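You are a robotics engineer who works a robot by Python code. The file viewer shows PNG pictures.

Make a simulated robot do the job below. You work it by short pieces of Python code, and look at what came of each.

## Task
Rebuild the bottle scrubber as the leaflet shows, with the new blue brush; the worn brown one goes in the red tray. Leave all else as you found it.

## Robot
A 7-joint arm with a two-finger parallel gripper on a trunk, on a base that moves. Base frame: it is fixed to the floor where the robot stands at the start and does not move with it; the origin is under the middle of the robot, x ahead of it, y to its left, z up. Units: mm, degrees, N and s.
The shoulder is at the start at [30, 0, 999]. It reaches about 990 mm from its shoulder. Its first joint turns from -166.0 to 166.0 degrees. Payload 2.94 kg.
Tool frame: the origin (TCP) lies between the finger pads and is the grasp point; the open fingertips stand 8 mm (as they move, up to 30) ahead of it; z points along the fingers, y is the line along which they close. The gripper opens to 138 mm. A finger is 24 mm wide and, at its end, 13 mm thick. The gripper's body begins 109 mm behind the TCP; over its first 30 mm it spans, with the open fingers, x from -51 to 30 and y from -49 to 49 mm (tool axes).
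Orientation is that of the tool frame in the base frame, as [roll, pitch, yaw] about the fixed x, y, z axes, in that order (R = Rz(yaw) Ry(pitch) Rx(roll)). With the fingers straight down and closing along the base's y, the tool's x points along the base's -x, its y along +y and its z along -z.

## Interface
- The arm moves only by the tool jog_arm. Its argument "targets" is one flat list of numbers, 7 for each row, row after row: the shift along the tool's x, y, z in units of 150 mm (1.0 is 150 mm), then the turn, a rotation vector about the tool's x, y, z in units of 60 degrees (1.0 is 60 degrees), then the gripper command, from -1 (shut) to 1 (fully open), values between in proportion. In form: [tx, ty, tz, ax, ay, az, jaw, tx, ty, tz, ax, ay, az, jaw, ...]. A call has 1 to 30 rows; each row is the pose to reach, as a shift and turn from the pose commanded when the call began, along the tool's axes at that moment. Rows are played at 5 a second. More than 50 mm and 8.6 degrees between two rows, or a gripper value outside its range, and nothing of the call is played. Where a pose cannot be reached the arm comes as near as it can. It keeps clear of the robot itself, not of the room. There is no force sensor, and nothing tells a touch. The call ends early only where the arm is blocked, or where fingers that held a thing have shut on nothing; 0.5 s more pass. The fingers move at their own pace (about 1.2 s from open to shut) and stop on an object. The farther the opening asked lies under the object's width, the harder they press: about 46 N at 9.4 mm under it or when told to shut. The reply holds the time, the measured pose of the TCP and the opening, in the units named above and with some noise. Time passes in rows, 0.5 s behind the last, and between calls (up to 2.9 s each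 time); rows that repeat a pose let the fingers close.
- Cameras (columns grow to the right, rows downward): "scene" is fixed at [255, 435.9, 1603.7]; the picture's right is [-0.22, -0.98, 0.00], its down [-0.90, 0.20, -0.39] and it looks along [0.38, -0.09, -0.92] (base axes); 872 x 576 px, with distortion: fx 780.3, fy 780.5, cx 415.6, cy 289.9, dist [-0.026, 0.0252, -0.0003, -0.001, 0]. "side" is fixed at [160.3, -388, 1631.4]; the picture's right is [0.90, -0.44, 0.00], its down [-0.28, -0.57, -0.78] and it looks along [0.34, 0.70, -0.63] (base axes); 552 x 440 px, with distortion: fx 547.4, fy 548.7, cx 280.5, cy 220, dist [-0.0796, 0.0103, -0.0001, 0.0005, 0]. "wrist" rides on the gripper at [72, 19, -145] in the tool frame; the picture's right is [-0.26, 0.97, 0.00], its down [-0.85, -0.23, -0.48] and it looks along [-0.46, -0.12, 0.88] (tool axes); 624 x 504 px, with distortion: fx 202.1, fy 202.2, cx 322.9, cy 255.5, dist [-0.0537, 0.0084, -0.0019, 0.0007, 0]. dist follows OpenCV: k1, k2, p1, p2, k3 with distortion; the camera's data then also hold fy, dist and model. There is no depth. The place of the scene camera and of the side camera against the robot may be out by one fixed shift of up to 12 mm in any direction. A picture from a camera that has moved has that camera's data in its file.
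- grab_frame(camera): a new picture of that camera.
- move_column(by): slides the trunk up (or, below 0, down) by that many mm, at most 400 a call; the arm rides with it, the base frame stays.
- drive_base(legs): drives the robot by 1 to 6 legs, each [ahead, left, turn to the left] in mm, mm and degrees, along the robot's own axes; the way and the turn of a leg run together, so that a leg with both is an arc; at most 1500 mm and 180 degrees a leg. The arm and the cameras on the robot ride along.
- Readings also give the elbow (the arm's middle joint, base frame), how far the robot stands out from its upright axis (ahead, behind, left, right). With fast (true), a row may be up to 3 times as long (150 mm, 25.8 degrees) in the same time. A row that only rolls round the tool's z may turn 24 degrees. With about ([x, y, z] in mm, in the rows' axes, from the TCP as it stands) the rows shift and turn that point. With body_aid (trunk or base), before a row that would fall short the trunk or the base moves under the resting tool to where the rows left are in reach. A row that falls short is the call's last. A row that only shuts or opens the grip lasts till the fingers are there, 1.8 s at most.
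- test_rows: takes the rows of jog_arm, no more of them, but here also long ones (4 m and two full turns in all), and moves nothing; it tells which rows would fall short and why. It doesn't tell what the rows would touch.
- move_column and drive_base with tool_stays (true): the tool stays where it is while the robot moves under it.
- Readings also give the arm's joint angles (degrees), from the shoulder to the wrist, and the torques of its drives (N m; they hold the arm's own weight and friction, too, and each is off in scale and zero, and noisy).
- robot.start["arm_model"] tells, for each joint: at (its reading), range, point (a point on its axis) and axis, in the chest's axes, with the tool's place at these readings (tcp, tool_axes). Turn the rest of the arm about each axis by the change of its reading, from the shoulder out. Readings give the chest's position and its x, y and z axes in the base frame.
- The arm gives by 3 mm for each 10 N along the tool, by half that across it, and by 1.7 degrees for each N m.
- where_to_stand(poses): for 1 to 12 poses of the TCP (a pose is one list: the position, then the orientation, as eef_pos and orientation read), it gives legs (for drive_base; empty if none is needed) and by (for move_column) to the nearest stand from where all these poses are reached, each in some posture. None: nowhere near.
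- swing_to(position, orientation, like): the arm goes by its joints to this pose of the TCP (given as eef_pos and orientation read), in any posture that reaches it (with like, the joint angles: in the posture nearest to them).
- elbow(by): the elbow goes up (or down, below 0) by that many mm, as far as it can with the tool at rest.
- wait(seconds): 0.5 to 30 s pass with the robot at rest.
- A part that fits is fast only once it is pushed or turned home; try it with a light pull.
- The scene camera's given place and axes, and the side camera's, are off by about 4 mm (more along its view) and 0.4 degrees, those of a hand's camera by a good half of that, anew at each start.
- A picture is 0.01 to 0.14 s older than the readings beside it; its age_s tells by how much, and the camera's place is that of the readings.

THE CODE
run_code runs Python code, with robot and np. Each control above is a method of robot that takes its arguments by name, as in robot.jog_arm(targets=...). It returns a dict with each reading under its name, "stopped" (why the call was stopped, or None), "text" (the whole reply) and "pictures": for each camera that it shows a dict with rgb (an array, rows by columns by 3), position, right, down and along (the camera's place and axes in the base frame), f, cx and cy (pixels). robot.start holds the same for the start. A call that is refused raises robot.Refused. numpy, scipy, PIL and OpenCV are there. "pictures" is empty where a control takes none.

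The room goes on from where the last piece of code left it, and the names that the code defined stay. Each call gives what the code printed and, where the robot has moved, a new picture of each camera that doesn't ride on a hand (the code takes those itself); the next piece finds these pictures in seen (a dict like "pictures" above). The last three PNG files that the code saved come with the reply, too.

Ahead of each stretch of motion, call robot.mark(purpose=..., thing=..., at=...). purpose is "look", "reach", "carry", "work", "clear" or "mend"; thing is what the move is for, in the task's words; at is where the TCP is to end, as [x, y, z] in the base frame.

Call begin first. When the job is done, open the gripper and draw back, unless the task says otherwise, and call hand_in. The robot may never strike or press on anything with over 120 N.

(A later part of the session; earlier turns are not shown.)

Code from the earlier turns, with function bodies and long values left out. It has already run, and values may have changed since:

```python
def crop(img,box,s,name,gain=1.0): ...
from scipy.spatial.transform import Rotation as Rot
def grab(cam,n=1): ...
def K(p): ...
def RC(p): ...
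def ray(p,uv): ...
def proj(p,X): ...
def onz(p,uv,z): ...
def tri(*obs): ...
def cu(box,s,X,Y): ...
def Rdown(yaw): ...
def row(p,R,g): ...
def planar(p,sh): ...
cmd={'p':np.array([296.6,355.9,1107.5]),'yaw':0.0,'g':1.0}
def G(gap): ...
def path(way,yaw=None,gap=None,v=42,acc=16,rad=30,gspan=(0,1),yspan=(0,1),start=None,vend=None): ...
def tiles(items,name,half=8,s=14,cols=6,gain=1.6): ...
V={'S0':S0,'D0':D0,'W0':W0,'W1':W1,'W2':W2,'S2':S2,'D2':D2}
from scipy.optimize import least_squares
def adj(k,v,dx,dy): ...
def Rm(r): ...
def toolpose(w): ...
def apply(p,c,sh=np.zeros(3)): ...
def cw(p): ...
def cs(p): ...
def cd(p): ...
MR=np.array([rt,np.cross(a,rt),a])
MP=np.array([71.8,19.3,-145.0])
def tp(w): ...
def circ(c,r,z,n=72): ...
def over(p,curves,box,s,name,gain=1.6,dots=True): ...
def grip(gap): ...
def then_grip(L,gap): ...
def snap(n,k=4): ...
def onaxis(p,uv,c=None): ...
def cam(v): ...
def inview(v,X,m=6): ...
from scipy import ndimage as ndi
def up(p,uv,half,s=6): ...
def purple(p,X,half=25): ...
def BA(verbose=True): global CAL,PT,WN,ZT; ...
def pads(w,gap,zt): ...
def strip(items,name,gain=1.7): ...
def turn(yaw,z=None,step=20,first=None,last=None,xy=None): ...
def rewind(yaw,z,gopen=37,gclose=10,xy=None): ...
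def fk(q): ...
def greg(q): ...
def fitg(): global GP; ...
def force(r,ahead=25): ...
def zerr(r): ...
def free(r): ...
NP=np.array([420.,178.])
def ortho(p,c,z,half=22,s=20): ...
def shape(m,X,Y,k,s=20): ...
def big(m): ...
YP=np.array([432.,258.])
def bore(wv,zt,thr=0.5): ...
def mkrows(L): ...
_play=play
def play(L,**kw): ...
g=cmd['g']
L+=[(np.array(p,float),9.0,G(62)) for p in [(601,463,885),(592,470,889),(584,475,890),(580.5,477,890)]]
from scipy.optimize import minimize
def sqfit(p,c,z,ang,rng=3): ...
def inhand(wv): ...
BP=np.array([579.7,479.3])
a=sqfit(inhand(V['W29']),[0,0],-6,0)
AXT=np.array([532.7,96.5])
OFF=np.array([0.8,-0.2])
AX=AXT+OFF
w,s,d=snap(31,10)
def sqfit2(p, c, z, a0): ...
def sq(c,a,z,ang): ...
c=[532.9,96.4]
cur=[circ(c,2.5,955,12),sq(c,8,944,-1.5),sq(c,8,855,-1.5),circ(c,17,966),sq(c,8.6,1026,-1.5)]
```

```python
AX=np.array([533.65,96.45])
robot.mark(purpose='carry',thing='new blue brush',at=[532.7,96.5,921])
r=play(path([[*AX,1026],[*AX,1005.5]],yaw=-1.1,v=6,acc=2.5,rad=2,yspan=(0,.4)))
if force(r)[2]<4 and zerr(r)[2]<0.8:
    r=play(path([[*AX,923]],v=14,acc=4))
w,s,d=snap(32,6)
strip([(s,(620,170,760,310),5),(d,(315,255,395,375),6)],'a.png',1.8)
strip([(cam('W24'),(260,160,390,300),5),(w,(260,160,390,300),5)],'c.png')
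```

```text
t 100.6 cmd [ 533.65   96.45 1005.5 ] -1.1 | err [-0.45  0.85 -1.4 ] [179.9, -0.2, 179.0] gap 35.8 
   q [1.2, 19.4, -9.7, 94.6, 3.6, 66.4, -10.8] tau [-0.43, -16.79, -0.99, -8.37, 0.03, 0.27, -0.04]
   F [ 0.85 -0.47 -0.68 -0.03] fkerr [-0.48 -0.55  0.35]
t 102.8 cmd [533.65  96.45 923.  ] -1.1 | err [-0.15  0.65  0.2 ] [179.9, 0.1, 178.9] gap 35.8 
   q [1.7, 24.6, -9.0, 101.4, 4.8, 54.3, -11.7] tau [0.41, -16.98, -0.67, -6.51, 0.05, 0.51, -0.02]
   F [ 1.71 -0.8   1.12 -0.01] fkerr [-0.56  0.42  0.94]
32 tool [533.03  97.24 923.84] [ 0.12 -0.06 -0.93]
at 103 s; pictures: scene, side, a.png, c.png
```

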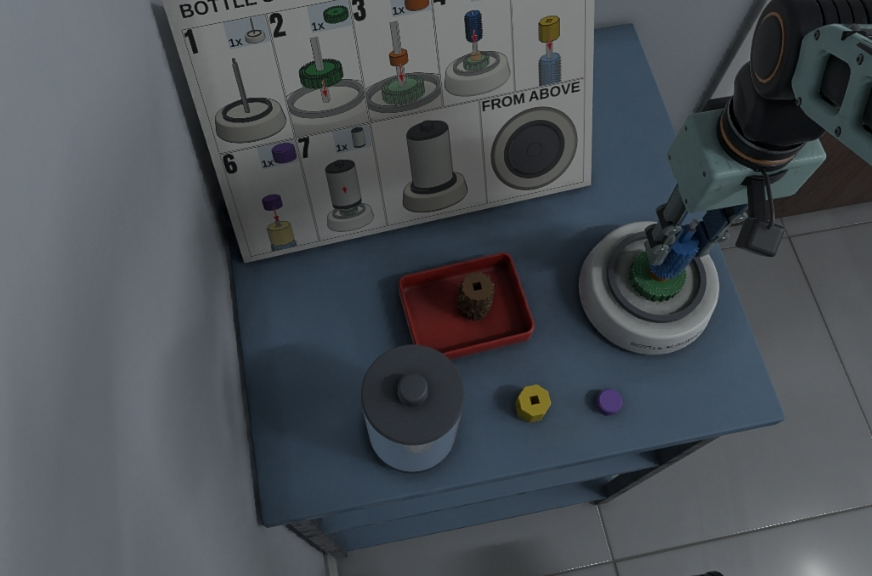

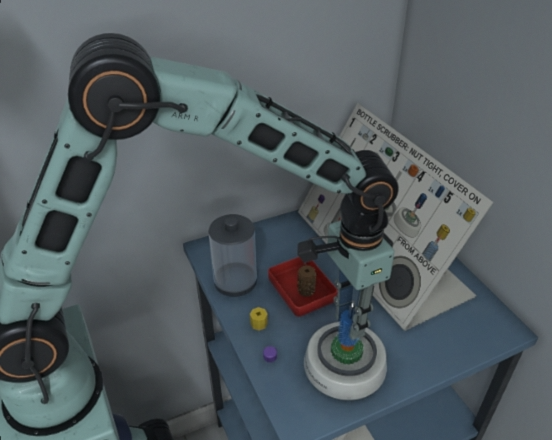

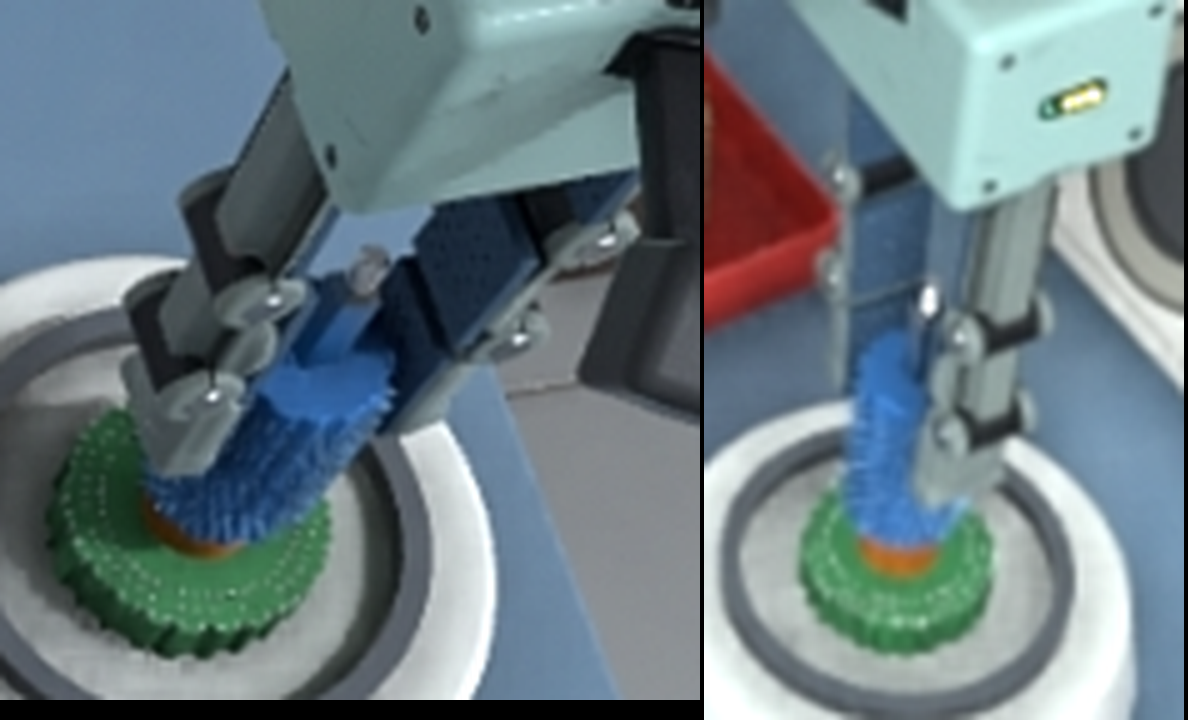

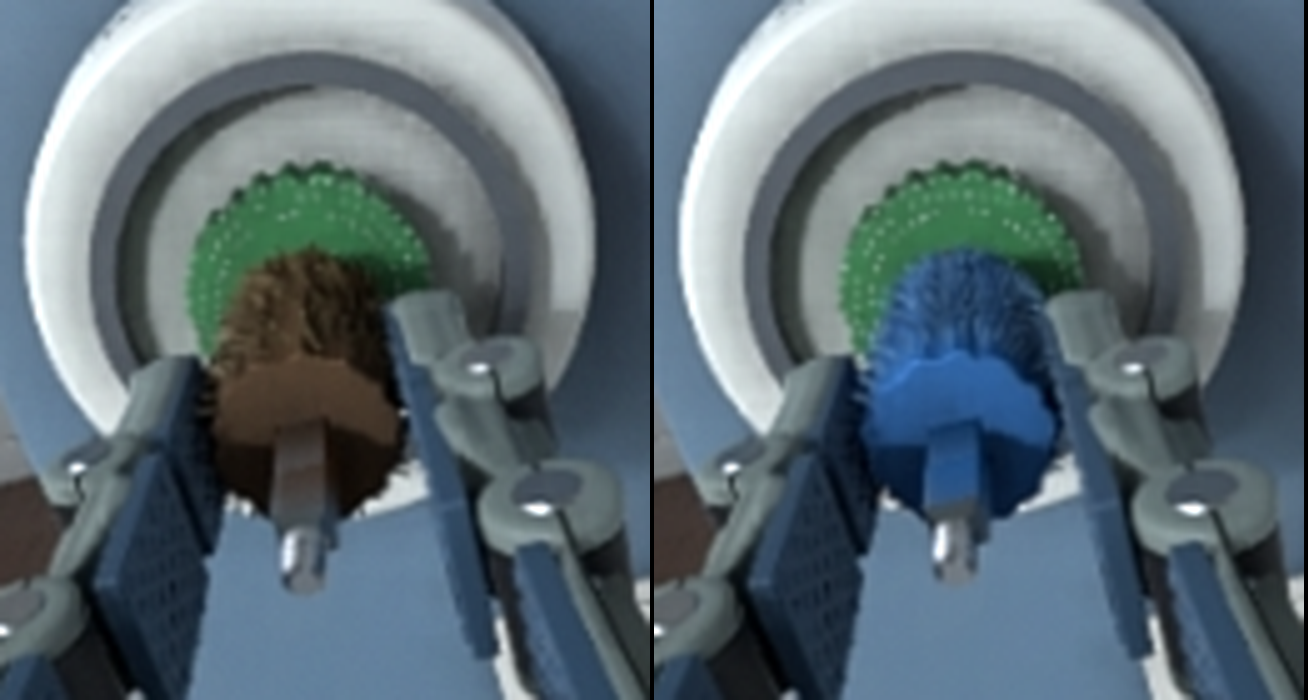

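```python
AX=np.array([533.85,96.4])
robot.mark(purpose='work',thing='new blue brush',at=[533,96.5,920])
r=play(path([[*AX,918.3]],v=3,acc=3)); F=force(r); snap(33)
if F[2]>4:
    robot.mark(purpose='clear',thing='new blue brush',at=[533,96.5,921])
    r=play([(np.array([*AX,920.6]),-1.1,G(37)),(np.array([*AX,920.6]),-1.1,G(54))])
    snap(34)
    YP2=YP+[1.0,0.0]
    robot.mark(purpose='reach',thing='yellow part',at=[432.5,258.5,856])
    r=play(path([[*AX,1025],[*YP2,1000],[*YP2,856]],yaw=-1.5,v=38,acc=7,rad=[22,55]))
    w,s,d=snap(35,6)
    p,R=toolpose(V['W35']); print(sqfit2(inhand(V['W35']),np.array([.7,0]),-46,0))
    strip([(cam('W23'),(260,160,390,300),4),(cam('W34'),(260,160,390,300),4),(w,(270,160,380,300),4)],'c.png')
    strip([(cam('D21'),(320,285,380,370),8),(d,(320,285,380,370),8)],'a.png')
```

```text
t 103.7 cmd [533.85  96.4  918.3 ] -1.1 | err [-0.35  0.9   0.6 ] [179.9, -0.1, 178.9] gap 35.8 
   q [1.7, 25.1, -9.0, 101.4, 4.8, 54.0, -11.7] tau [0.26, -14.5, -0.95, -5.32, 0.12, 0.09, -0.06]
   F [ 0.38 -0.43  7.02 -0.02] fkerr [-0.57  0.19  1.44]
33 tool [534.35  97.39 919.56] [-0.06 -0.03 -0.92]
t 104.4 cmd [533.85  96.4  920.6 ] -1.1 | err [-1.95  0.9  -1.2 ] [179.9, -0.1, 178.9] gap 54.0 
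   q [1.7, 24.9, -9.0, 101.6, 4.8, 54.0, -11.7] tau [0.29, -17.18, -1.14, -7.79, 0.07, -0.01, -0.06]
   F [-0.07 -0.22  0.21 -0.03] fkerr [-1.65  0.38 -0.23]
34 tool [532.94  96.74 920.4 ] [ 0.04  0.06 -0.93]
t 107.9 cmd [433. 258. 856.] -1.5 | err [-1.3 -0.4  0.2] [180.0, 0.0, 178.6] gap 54.0 
   q [-13.7, 19.0, -0.9, 124.2, 0.7, 36.8, 13.8] tau [0.61, -14.66, -0.91, -5.74, 0.17, 0.04, -0.1]
   F [ 0.35 -0.06  1.11 -0.01] fkerr [-1.56 -0.67  0.46]
35 tool [431.4  256.76 857.1 ] [ 0.19 -0.05 -1.46]
[ 1.99  0.37  8.61 -0.8   0.96]
at 108 s; pictures: scene, side, c.png, a.png
```

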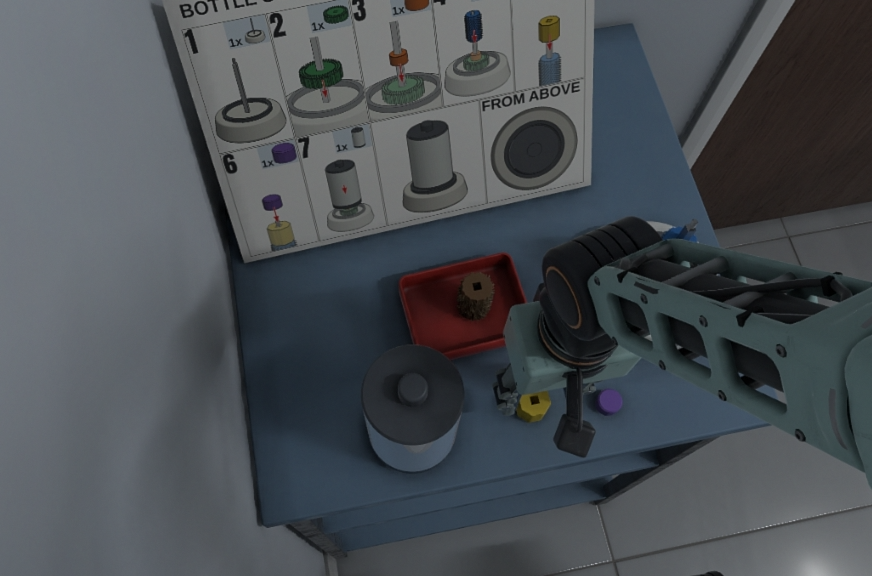

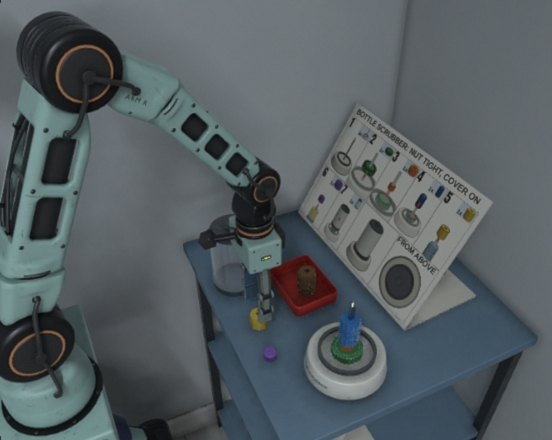

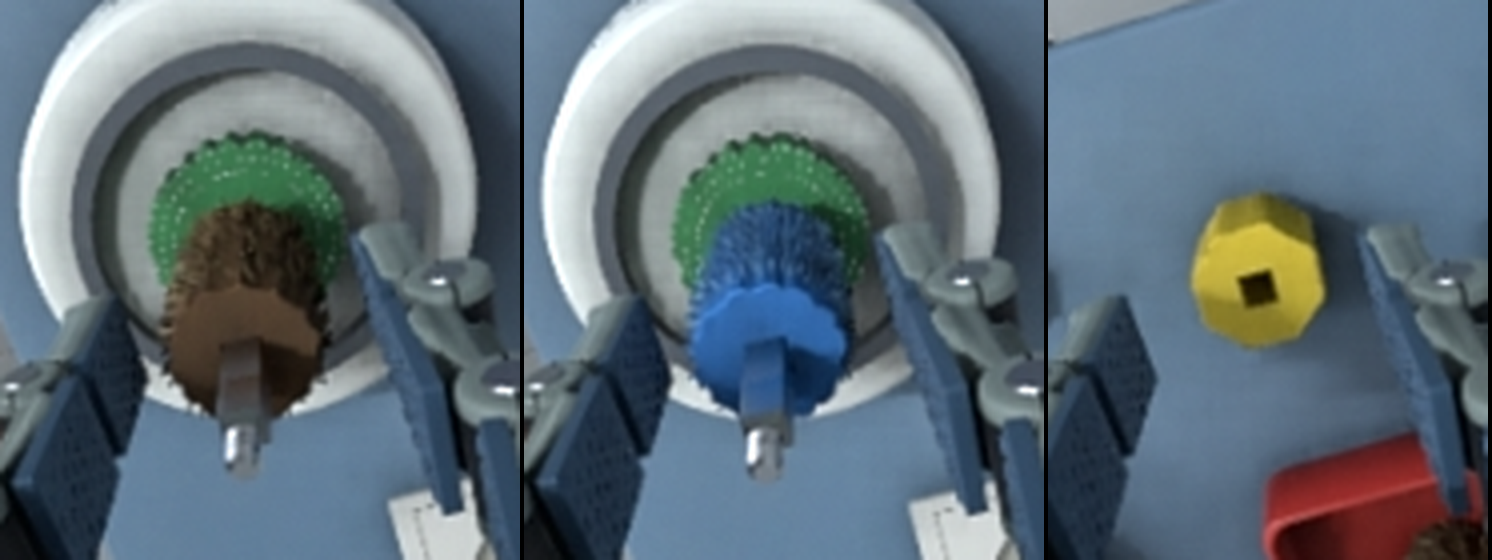

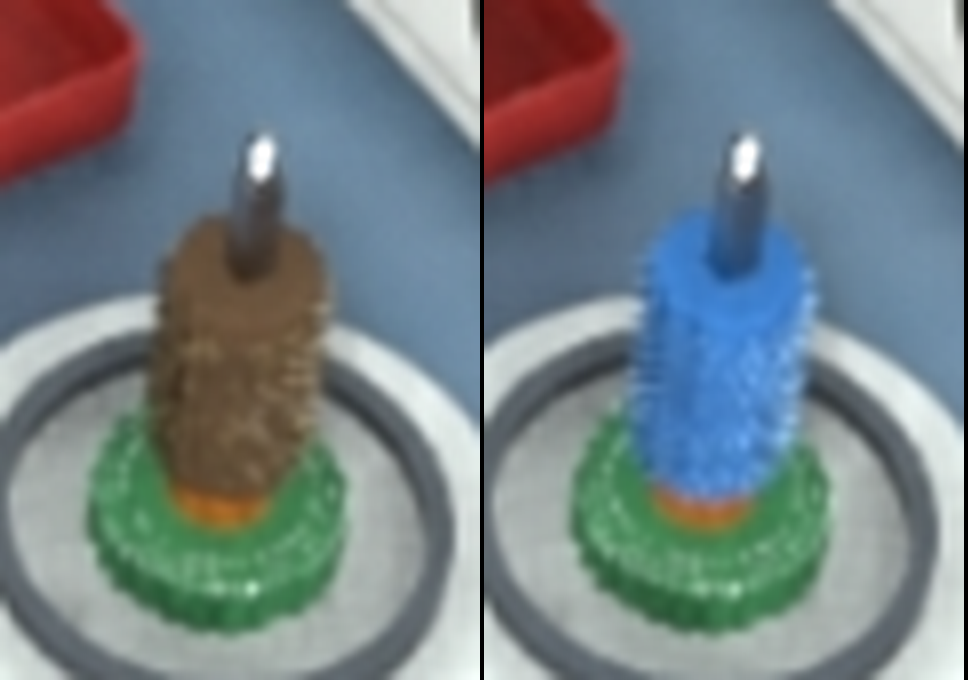

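```python
YP2=np.array([433.7,258.3])
robot.mark(purpose='reach',thing='yellow part',at=[432.7,258.5,816])
r=play(then_grip(path([[*YP2,816.0]],yaw=-1.7,gap=48,v=14,acc=6),23))
snap(36,8); a=sqfit2(inhand(V['W36']),np.array([.7,0]),-6,0); print(a)
if 32<r['finger_gap']<36 and not r['stopped']:
    AY=np.array([533.85,96.4])-(a[:2]-[0.9,-0.23]); yw=-1.7-a[3]*0.8
    robot.mark(purpose='carry',thing='yellow part',at=[532.7,96.5,1001])
    r=play(path([[*YP2,1020],[*AY,1034],[*AY,1002]],yaw=yw,v=38,acc=6,rad=[60,16]))
    w,s,d=snap(37,8); print(sqfit2(inhand(V['W37']),np.array([.7,0]),-6,0))
    c=[532.9,96.4]
    cur=[circ(c,2.5,955,12),sq(c,8,944,-1.5),sq(c,8,915,-1.5),circ(c,17,966),sq(c,8.6,996,-1.5)]
    over(s,cur,(640,160,750,290),8,'a.png',1.9);over(d,cur,(320,245,390,360),9,'b.png',1.5)
```

```text
t 110.0 cmd [433.7 258.3 816. ] -1.7 | err [ 0.  -0.1  0. ] [179.9, -0.1, 178.0] gap 33.4 
   q [-13.8, 24.6, -0.8, 124.8, 0.9, 30.7, 14.2] tau [0.03, -15.29, -0.48, -5.44, 0.13, 0.03, 0.0]
   F [ 0.34 -0.57  0.57  0.02] fkerr [-1.1   0.66  0.22]
36 tool [432.83 258.78 815.48] [ 0.11  0.15 -1.92]
[ 1.28 -0.23  8.88  1.76  0.86]
t 113.8 cmd [ 533.47   96.4  1002.  ] -3.1 | err [0.03 0.6  0.6 ] [-179.9, 0.3, 177.3] gap 33.4 
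   q [1.6, 19.3, -9.1, 95.3, 3.3, 65.5, -8.7] tau [0.04, -16.08, -0.54, -8.5, 0.17, -0.08, 0.03]
   F [-0.44 -0.7   0.55  0.03] fkerr [-0.71 -0.44  0.4 ]
37 tool [ 534.1    97.59 1002.47] [-0.02 -0.29 -2.79]
[ 1.21 -0.15  8.7   0.63  0.79]
at 114 s; pictures: scene, side, a.png, b.png
```

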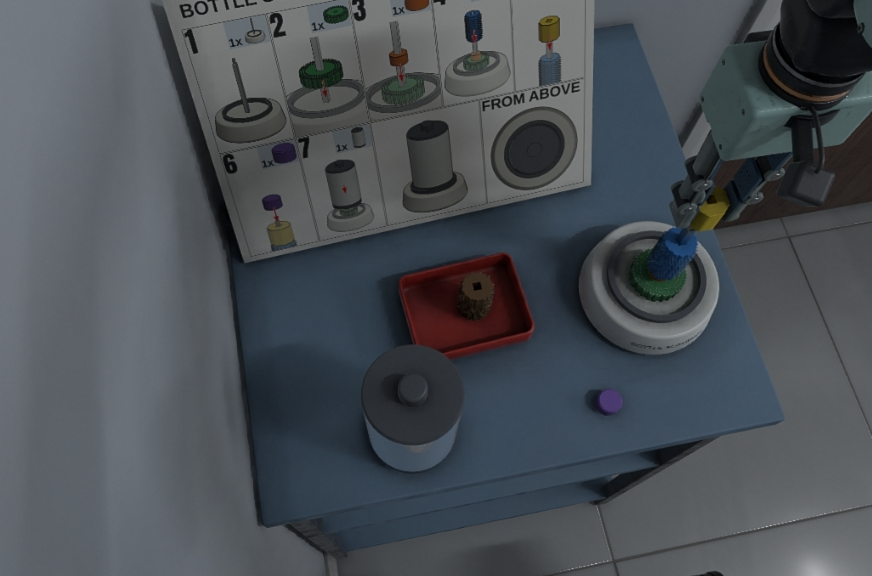

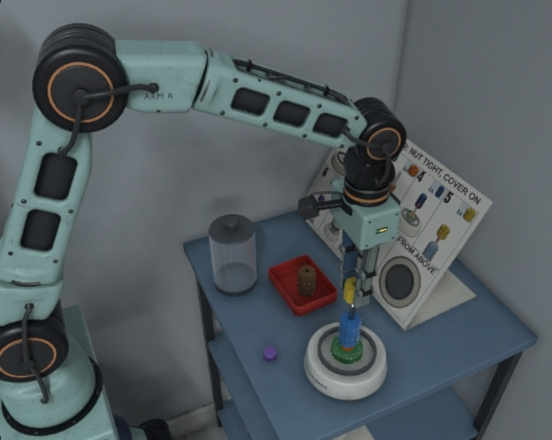

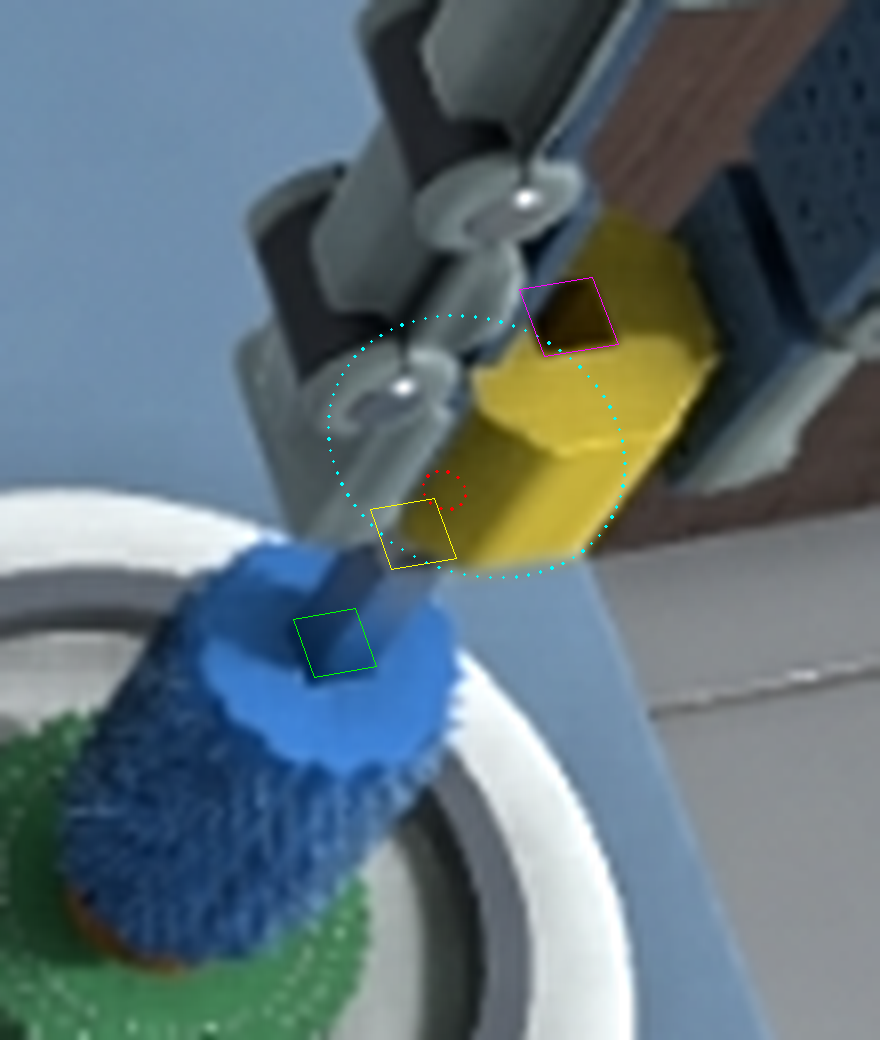

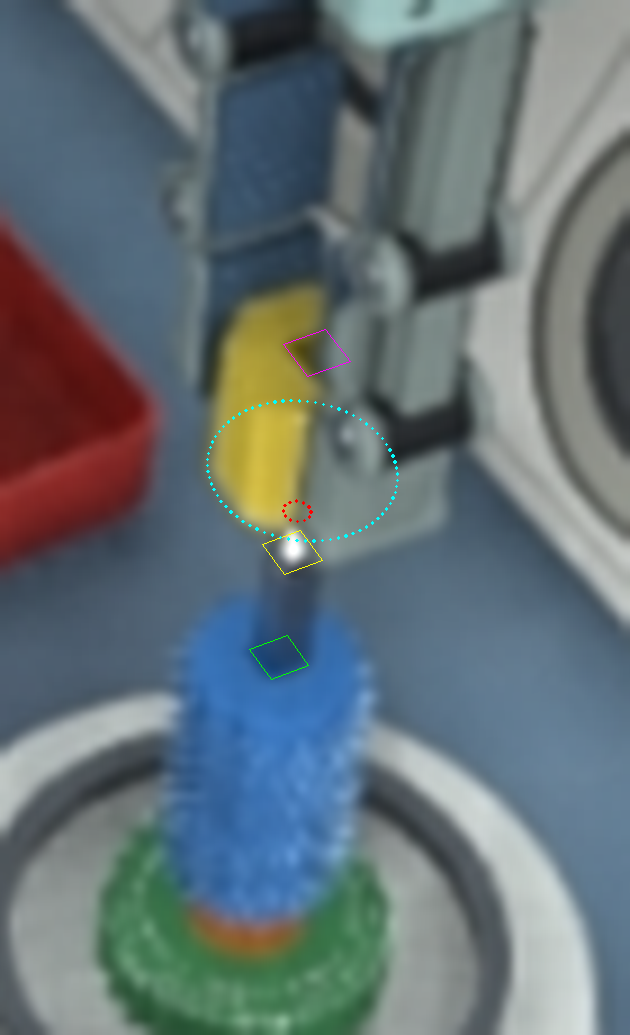

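```python
AY=np.array([533.35,96.4])
robot.mark(purpose='carry',thing='yellow part',at=[532.7,96.5,950])
r=play(path([[*AY,996],[*AY,975.5]],yaw=-2.1,v=6,acc=2.5,rad=2,yspan=(0,.4)))
if force(r)[2]<4 and zerr(r)[2]<1.1:
    r=play(path([[*AY,948.8]],v=8,acc=3))
w,s,d=snap(38,6)
strip([(cam('S20'),(620,170,760,310),5),(s,(620,170,760,310),5)],'a.png',1.8)
strip([(cam('W20'),(260,160,390,300),5),(w,(260,160,390,300),5)],'c.png')
```

```text
t 115.5 cmd [533.35  96.4  975.5 ] -2.1 | err [-0.95  1.4   0.1 ] [-179.9, 0.2, 177.7] gap 33.4 
   q [-0.2, 20.9, -11.3, 97.9, 4.6, 61.5, -10.2] tau [0.08, -16.23, -0.84, -8.21, 0.15, 0.03, 0.01]
   F [-0.07 -0.65  0.44  0.02] fkerr [-1.05  0.19 -0.43]
t 116.9 cmd [533.35  96.4  948.8 ] -2.1 | err [-0.25 -0.1   1.4 ] [180.0, 0.2, 177.7] gap 33.4 
   q [0.1, 22.6, -11.0, 99.7, 5.0, 58.0, -10.6] tau [0.46, -14.19, -0.85, -6.79, 0.18, -0.07, -0.05]
   F [-0.44 -0.51  5.04 -0.02] fkerr [-0.4  -0.23  1.95]
38 tool [533.67  96.49 951.24] [ 0.01 -0.29 -2.36]
at 117 s; pictures: scene, side, a.png, c.png
```

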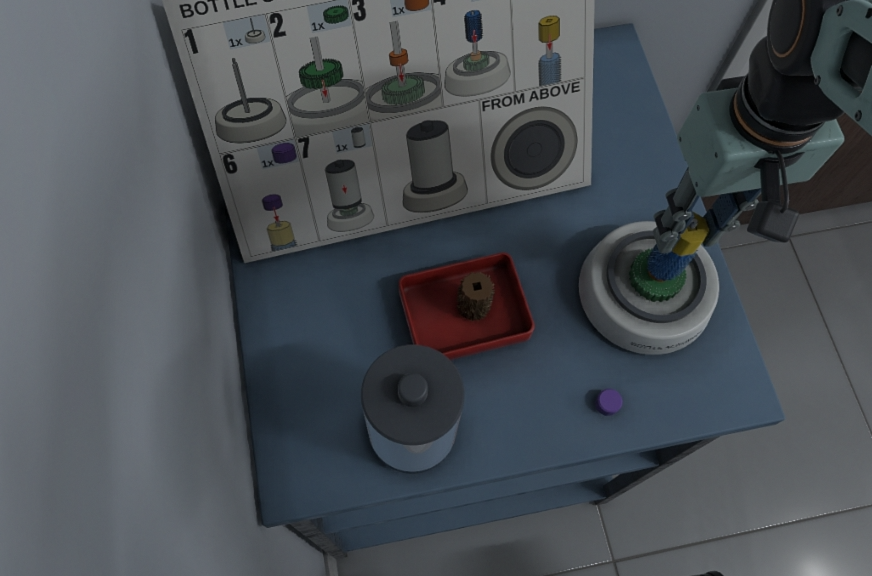

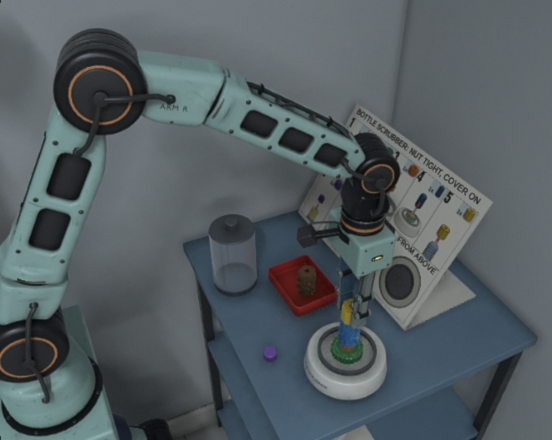

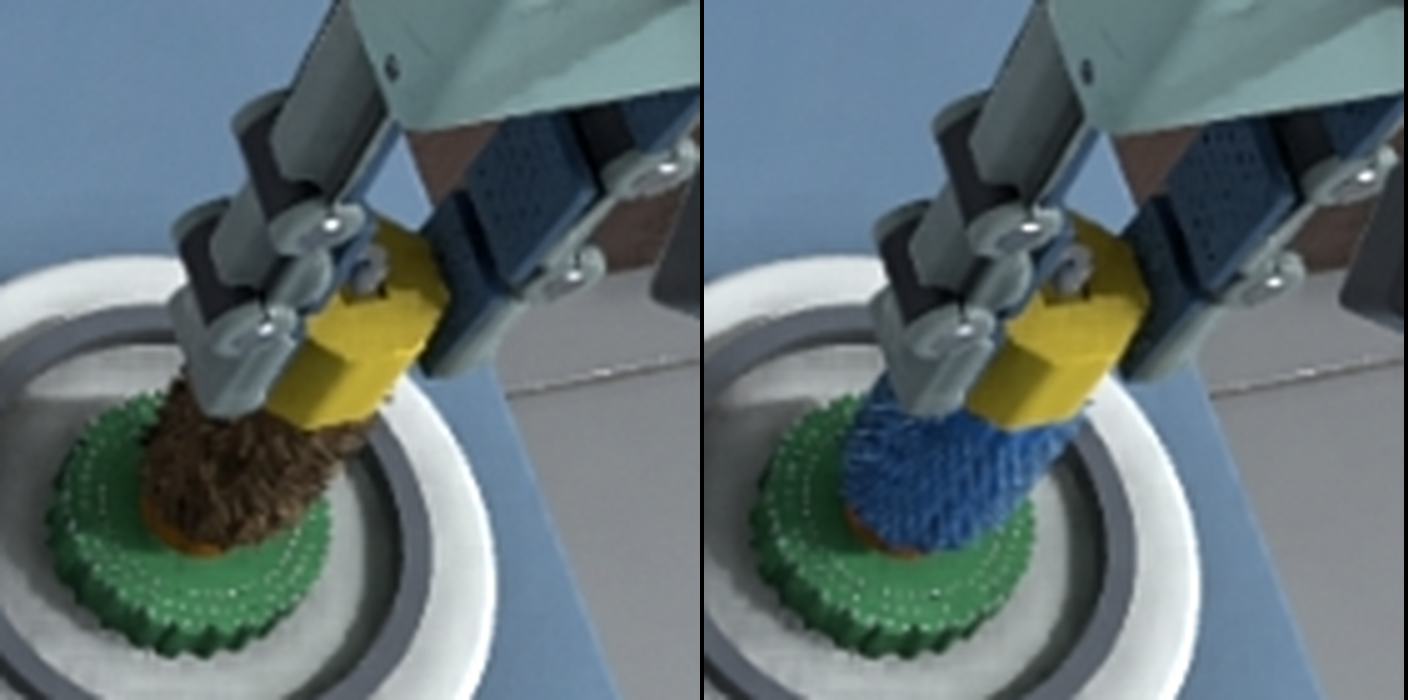

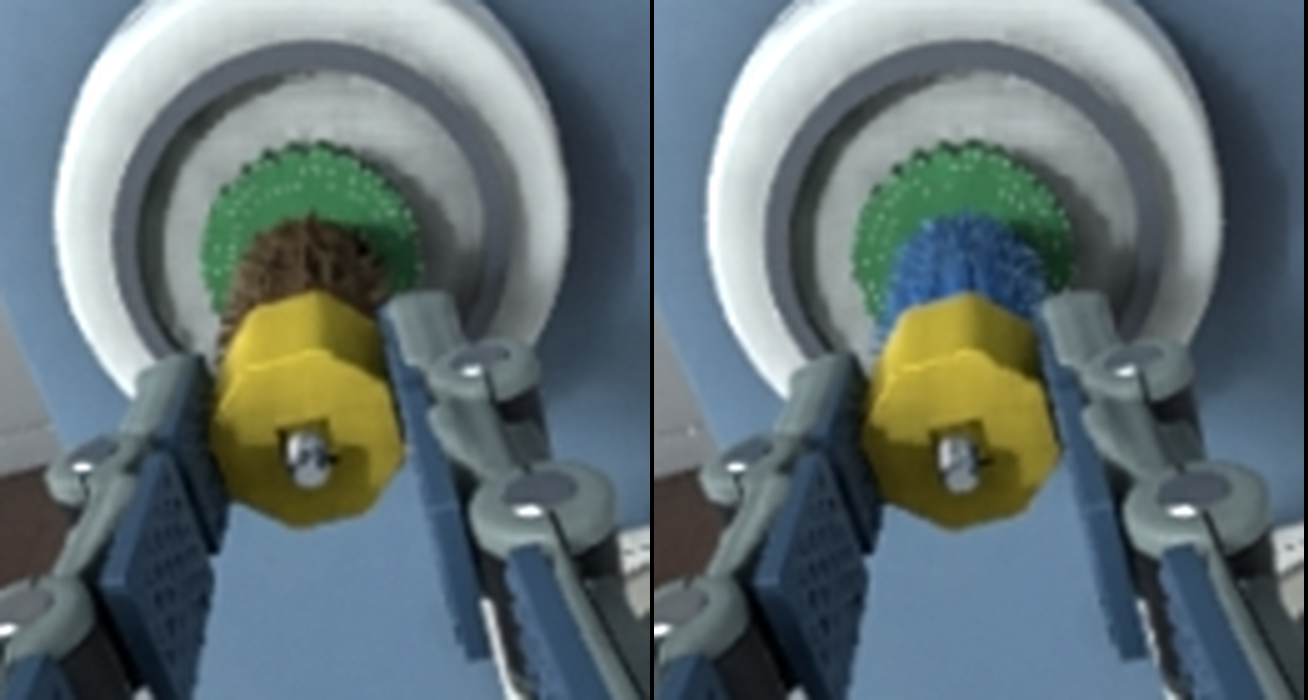

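```python
robot.mark(purpose='clear',thing='yellow part',at=[533,96.5,951])
r=play([(np.array([*AY,950.4]),-2.1,G(35)),(np.array([*AY,950.4]),-2.1,G(48))])
NP2=NP+[0.7,0.0]
robot.mark(purpose='reach',thing='nut',at=[420,178,842])
r=play(path([[*AY,1022],[*NP2,1005],[*NP2,842]],yaw=75,v=38,acc=7,rad=[22,55],yspan=(.22,.9)))
w,s,d=snap(39,6)
def nutfit(v,zb):
    # silhouette of a 26 x 15 cylinder whose bottom is zb ahead of the TCP
    from scipy.spatial import ConvexHull
    p=inhand(V[v]); I=p['rgb']; ch=ndi.gaussian_filter((I[...,0]+I[...,2]-2*I[...,1])/(I.sum(-1)+20),.5)
    def hull(a,r):
        uv=np.vstack([proj(p,circ(a,r,-zb-1)),proj(p,circ(a,r,-zb+14))]); return uv[ConvexHull(uv).vertices]
    def cost(a): return ndi.map_coordinates(ch,hull(a,14).T[::-1],order=1).mean()-ndi.map_coordinates(ch,hull(a,12).T[::-1],order=1).mean()
    g=np.arange(-2.5,2.6,.25); return np.array(min(([x,y] for x in g for y in g),key=cost))
for v,z in (('W7',33),('W16',33.6),('W17',33.6),('W18',33.4),('W39',62.2)): print(v,nutfit(v,z))
strip([(cam('W18'),(260,160,390,300),5),(w,(260,160,390,300),5)],'c.png')
strip([(cam('S17'),(650,200,730,270),8),(s,(650,200,730,270),8)],'a.png',1.8)
```

```text
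t 117.8 cmd [533.35  96.4  950.4 ] -2.1 | err [-0.35 -0.1  -0.4 ] [180.0, 0.2, 177.7] gap 48.4 
   q [0.1, 22.5, -11.0, 99.7, 5.1, 58.1, -10.6] tau [-0.25, -16.81, -0.74, -7.64, 0.05, 0.05, -0.02]
   F [ 0.12 -0.63  0.89 -0.03] fkerr [-0.58  0.27  1.18]
t 121.3 cmd [420.7 178.  842. ] 75.0 | err [0.3 1.2 1. ] [179.9, 0.0, -104.9] gap 48.4 
   q [0.8, 18.4, 2.2, 128.5, -1.2, 33.2, -72.8] tau [-0.27, -13.79, -0.15, -5.86, 0.07, 0.08, 0.1]
   F [ 0.32 -0.73  0.07  0.07] fkerr [-0.59  0.19  1.32]
39 tool [420.15 178.94 841.54] [ 0.07  0.07 75.01]
W7 [-1.5  -0.25]
W16 [-1.75 -0.25]
W17 [-0.5  -0.25]
W18 [-0.75 -0.25]
W39 [-0.5  -0.25]
at 121 s; pictures: scene, side, c.png, a.png
```

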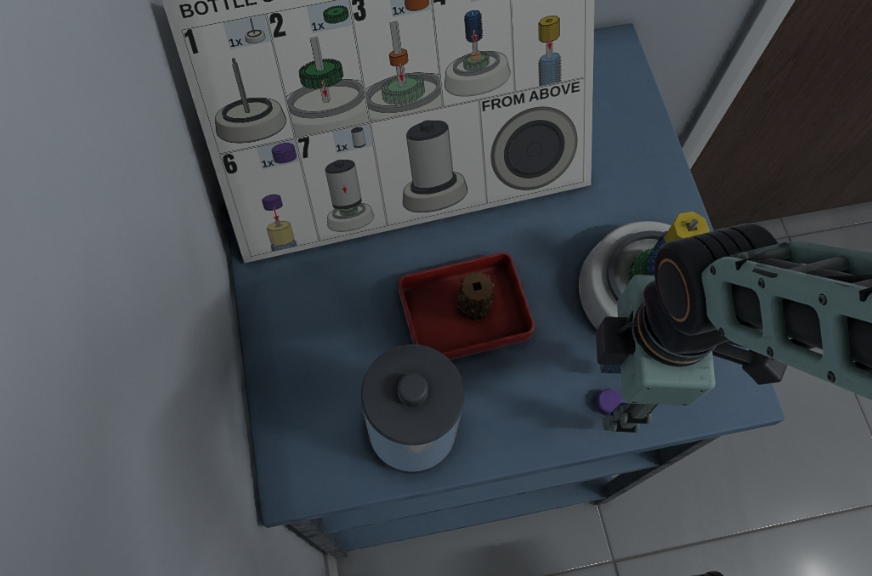

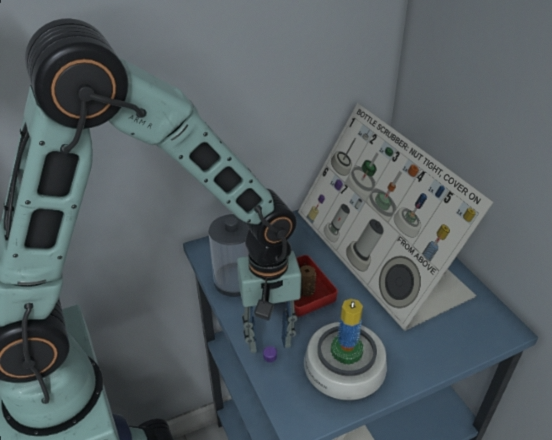

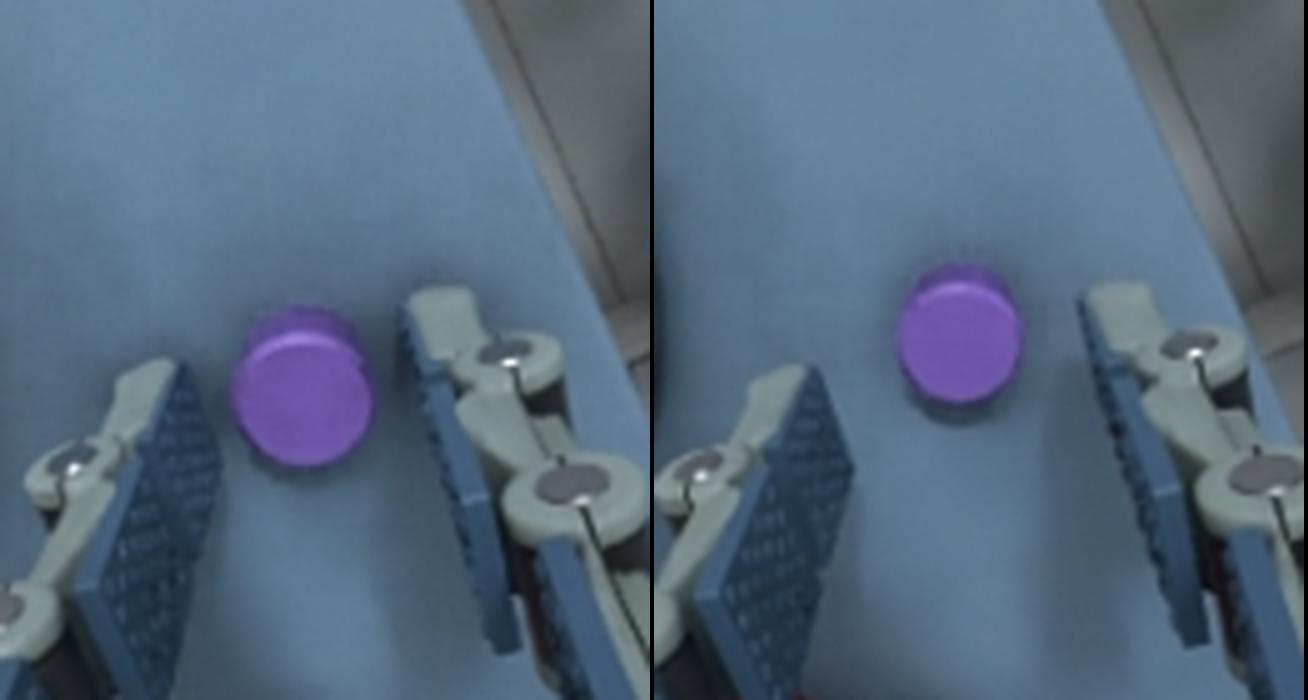

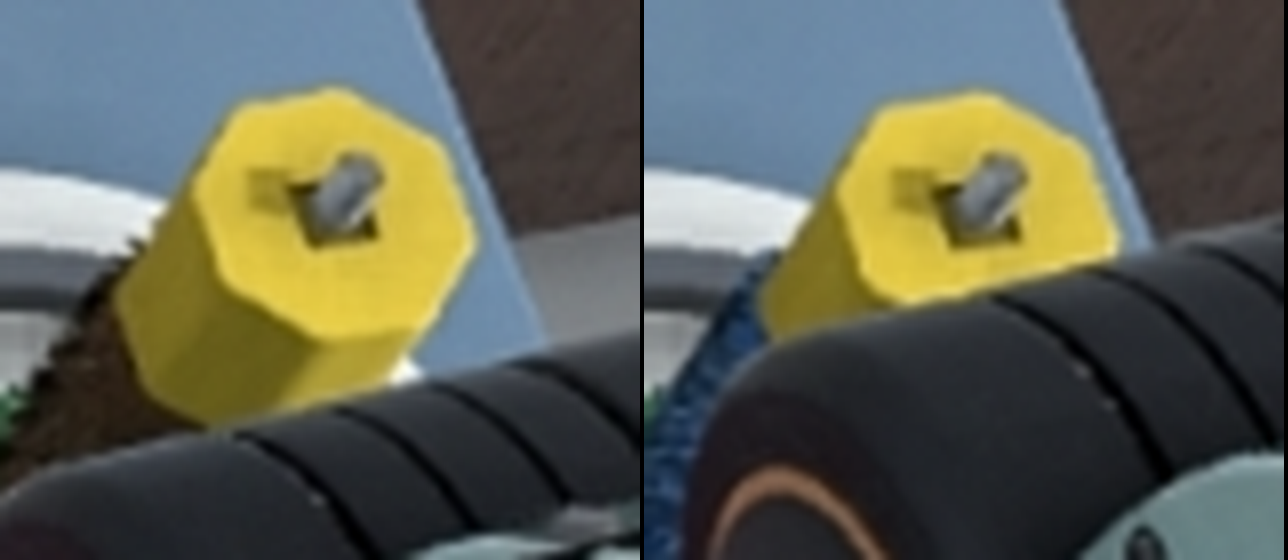

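```python
robot.mark(purpose='reach',thing='nut',at=[420,178,813])
r=play(then_grip(path([[*NP2,813.0]],gap=40,v=12,acc=6),10)); snap(40); print(nutfit('W40',33.4))
AN=np.array([533.45,96.35])
if 24<r['finger_gap']<27.5 and not r['stopped']:
    robot.mark(purpose='carry',thing='nut',at=[532.8,96.4,997])
    r=play(path([[*NP2,1015],[*AN,1030],[*AN,997]],yaw=150,v=38,acc=6,rad=[55,16],yspan=(.3,.95)))
    w,s,d=snap(41,6)
    c=[532.9,96.3]
    over(s,[circ(c,13,963.5),circ(c,13,978)],(655,180,735,280),7,'a.png',1.9)
    over(cam('S16'),[circ(c,13,952.6),circ(c,13,967.1)],(655,180,735,280),7,'b.png',1.9)
    strip([(cam('W16'),(260,160,390,300),5),(w,(260,160,390,300),5)],'c.png')
```

```text
t 123.4 cmd [420.7 178.  813. ] 75.0 | err [-1.7  0.3 -0.9] [179.8, 0.0, -104.9] gap 25.7 
   q [0.7, 22.9, 2.1, 129.0, -1.6, 28.4, -72.4] tau [0.2, -14.09, -0.38, -5.03, 0.08, 0.03, -0.03]
   F [ 0.2  -0.45  1.58 -0.  ] fkerr [-0.77  0.25 -0.26]
40 tool [419.38 178.74 812.43] [ 0.09  0.25 75.09]
[ 0.5  -0.75]
t 127.1 cmd [533.45  96.35 997.  ] 150.0 | err [-0.75  0.75 -0.1 ] [180.0, 0.0, -29.9] gap 25.7 
   q [14.7, 19.6, 7.4, 95.7, -2.8, 64.9, -156.6] tau [0.35, -16.17, 0.07, -8.28, 0.02, -0.04, -0.01]
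   F [-0.16 -0.21  0.7  -0.  ] fkerr [-1.02 -0.12  0.02]
41 tool [530.59  96.74 996.37] [  0.03   0.05 150.06]
at 127 s; pictures: scene, side, a.png, b.png, c.png
```

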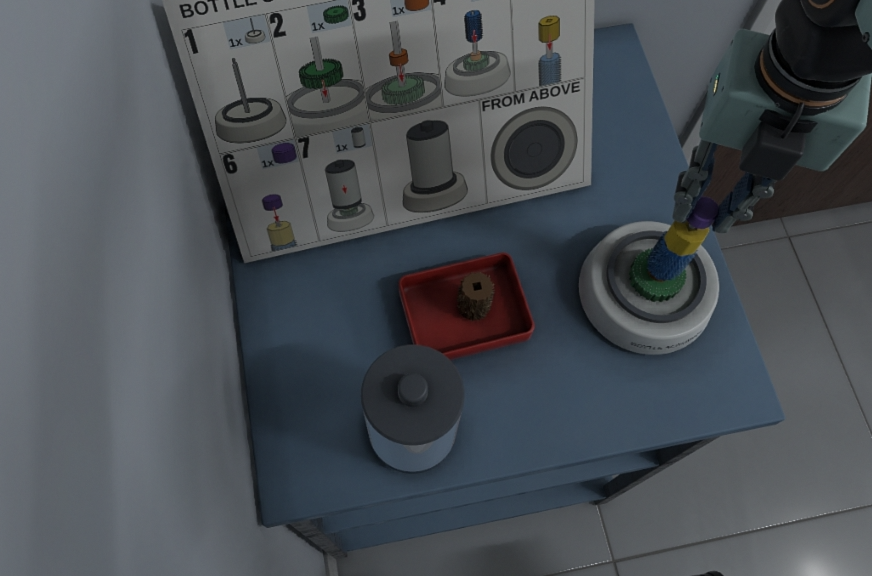

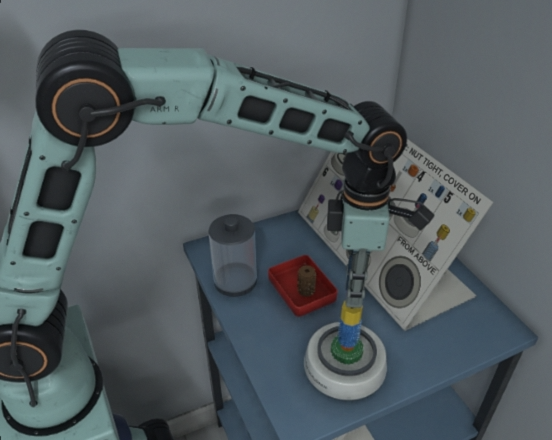

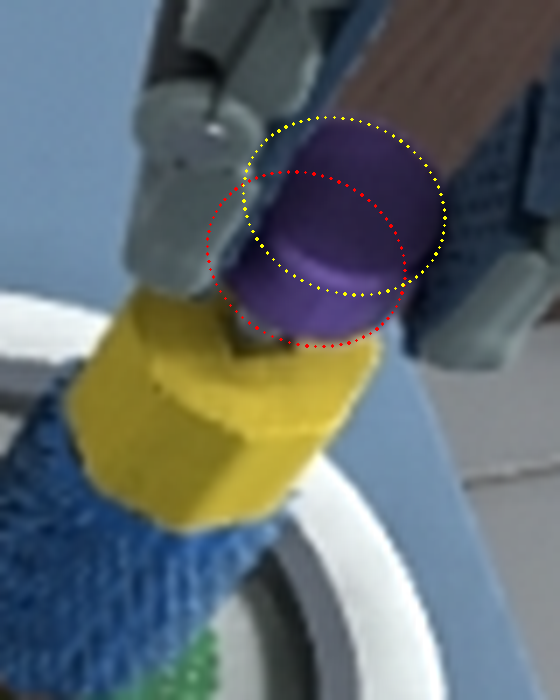

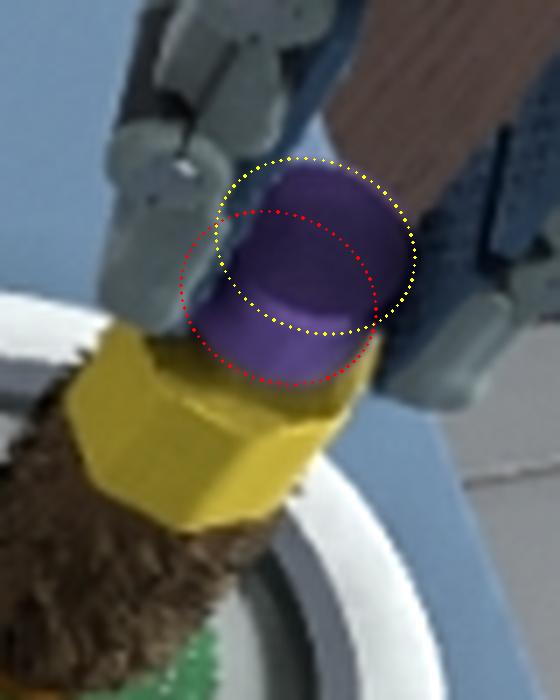

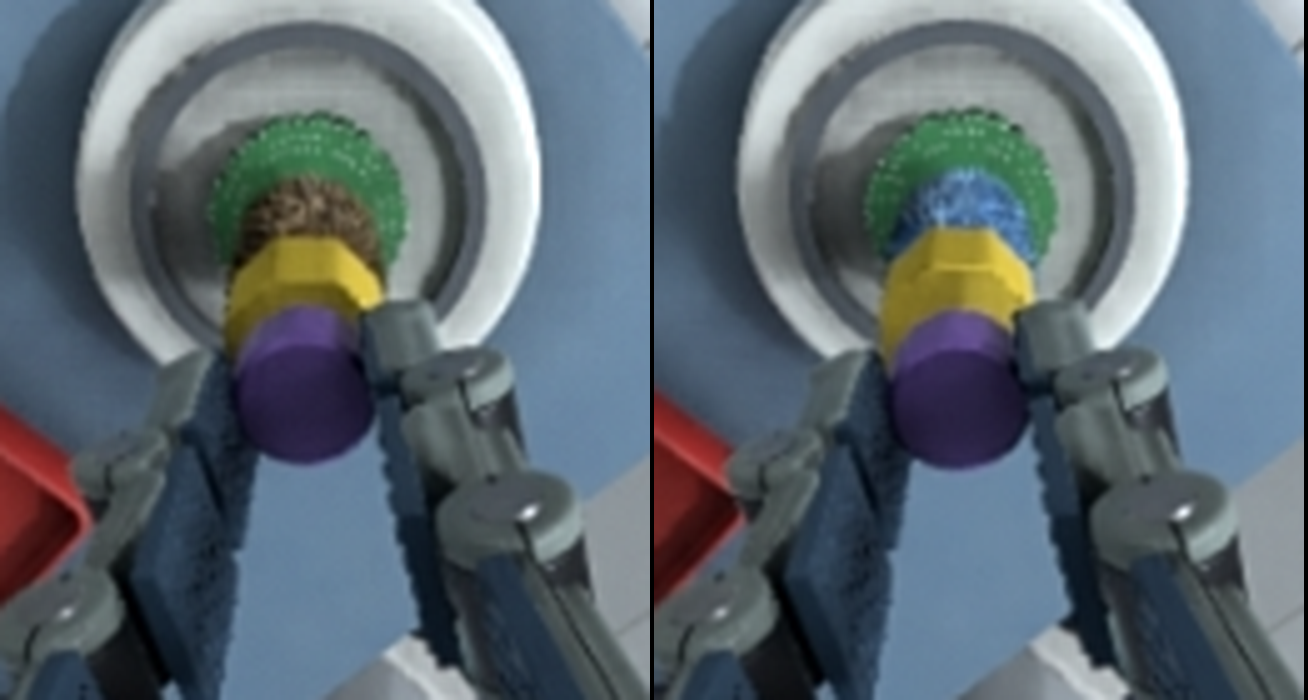

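```python
AN=np.array([533.65,96.25])
robot.mark(purpose='carry',thing='nut',at=[532.8,96.3,982])
r=play(path([[*AN,993],[*AN,984.3]],v=4,acc=2.5,rad=1.5))
if force(r)[2]<4:
    r=play(path([[*AN,980.5]],v=2.5,acc=2.5)); snap(42)
    if force(r)[2]>2.5 and not r['stopped']:
        robot.mark(purpose='work',thing='nut',at=[532.8,96.3,981])
        r=play(turn(-190,z=979.9,step=21,first=[8,14],last=[10],xy=[533.4,96.3]))
w,s,d=snap(43)
strip([(cam(v),(665,195,725,265),6) for v in ('S7','S14','S43')],'b.png',1.9)
strip([(cam('W14'),(260,160,390,300),5),(w,(260,160,390,300),5)],'c.png')
if 'S42' in V: strip([(cam(v),(655,190,735,280),6) for v in ('S15','S42','S16')],'a.png',1.9)
```

```text
t 128.3 cmd [533.65  96.25 984.3 ] 150.0 | err [-1.15  1.45  0.  ] [180.0, 0.0, -30.0] gap 25.7 
   q [14.7, 20.3, 7.4, 96.8, -2.9, 63.1, -156.4] tau [0.21, -16.12, -0.65, -8.12, -0.07, 0.09, -0.04]
   F [ 0.32  0.38  0.64 -0.01] fkerr [-1.05  0.1   0.52]
t 129.1 cmd [533.65  96.25 980.5 ] 150.0 | err [-1.55  2.05  1.2 ] [180.0, 0.0, -30.0] gap 25.7 
   q [14.7, 20.5, 7.4, 96.9, -2.9, 62.8, -156.4] tau [1.32, -14.07, -1.36, -6.97, -0.48, -0.08, -0.04]
   F [-0.08  1.99  5.03 -0.  ] fkerr [-0.58  0.13  2.07]
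42 tool [532.03  97.9  983.29] [  0.05   0.05 150.14]
t 133.1 cmd [533.4  96.3 979.9] -190.0 | err [-0.2  0.7  0.8] [179.7, 0.0, -9.8] gap 25.7 
   q [-34.5, 31.8, -59.2, 97.0, 28.9, 68.1, 157.8] tau [0.56, -13.09, -4.81, -6.37, 0.08, -0.04, 0.04]
   F [0.01 0.42 4.28 0.11] fkerr [-0.32 -0.19  1.5 ]
43 tool [531.9   97.71 981.54] [ -0.32   0.17 170.39]
at 133 s; pictures: scene, side, b.png, c.png, a.png
```

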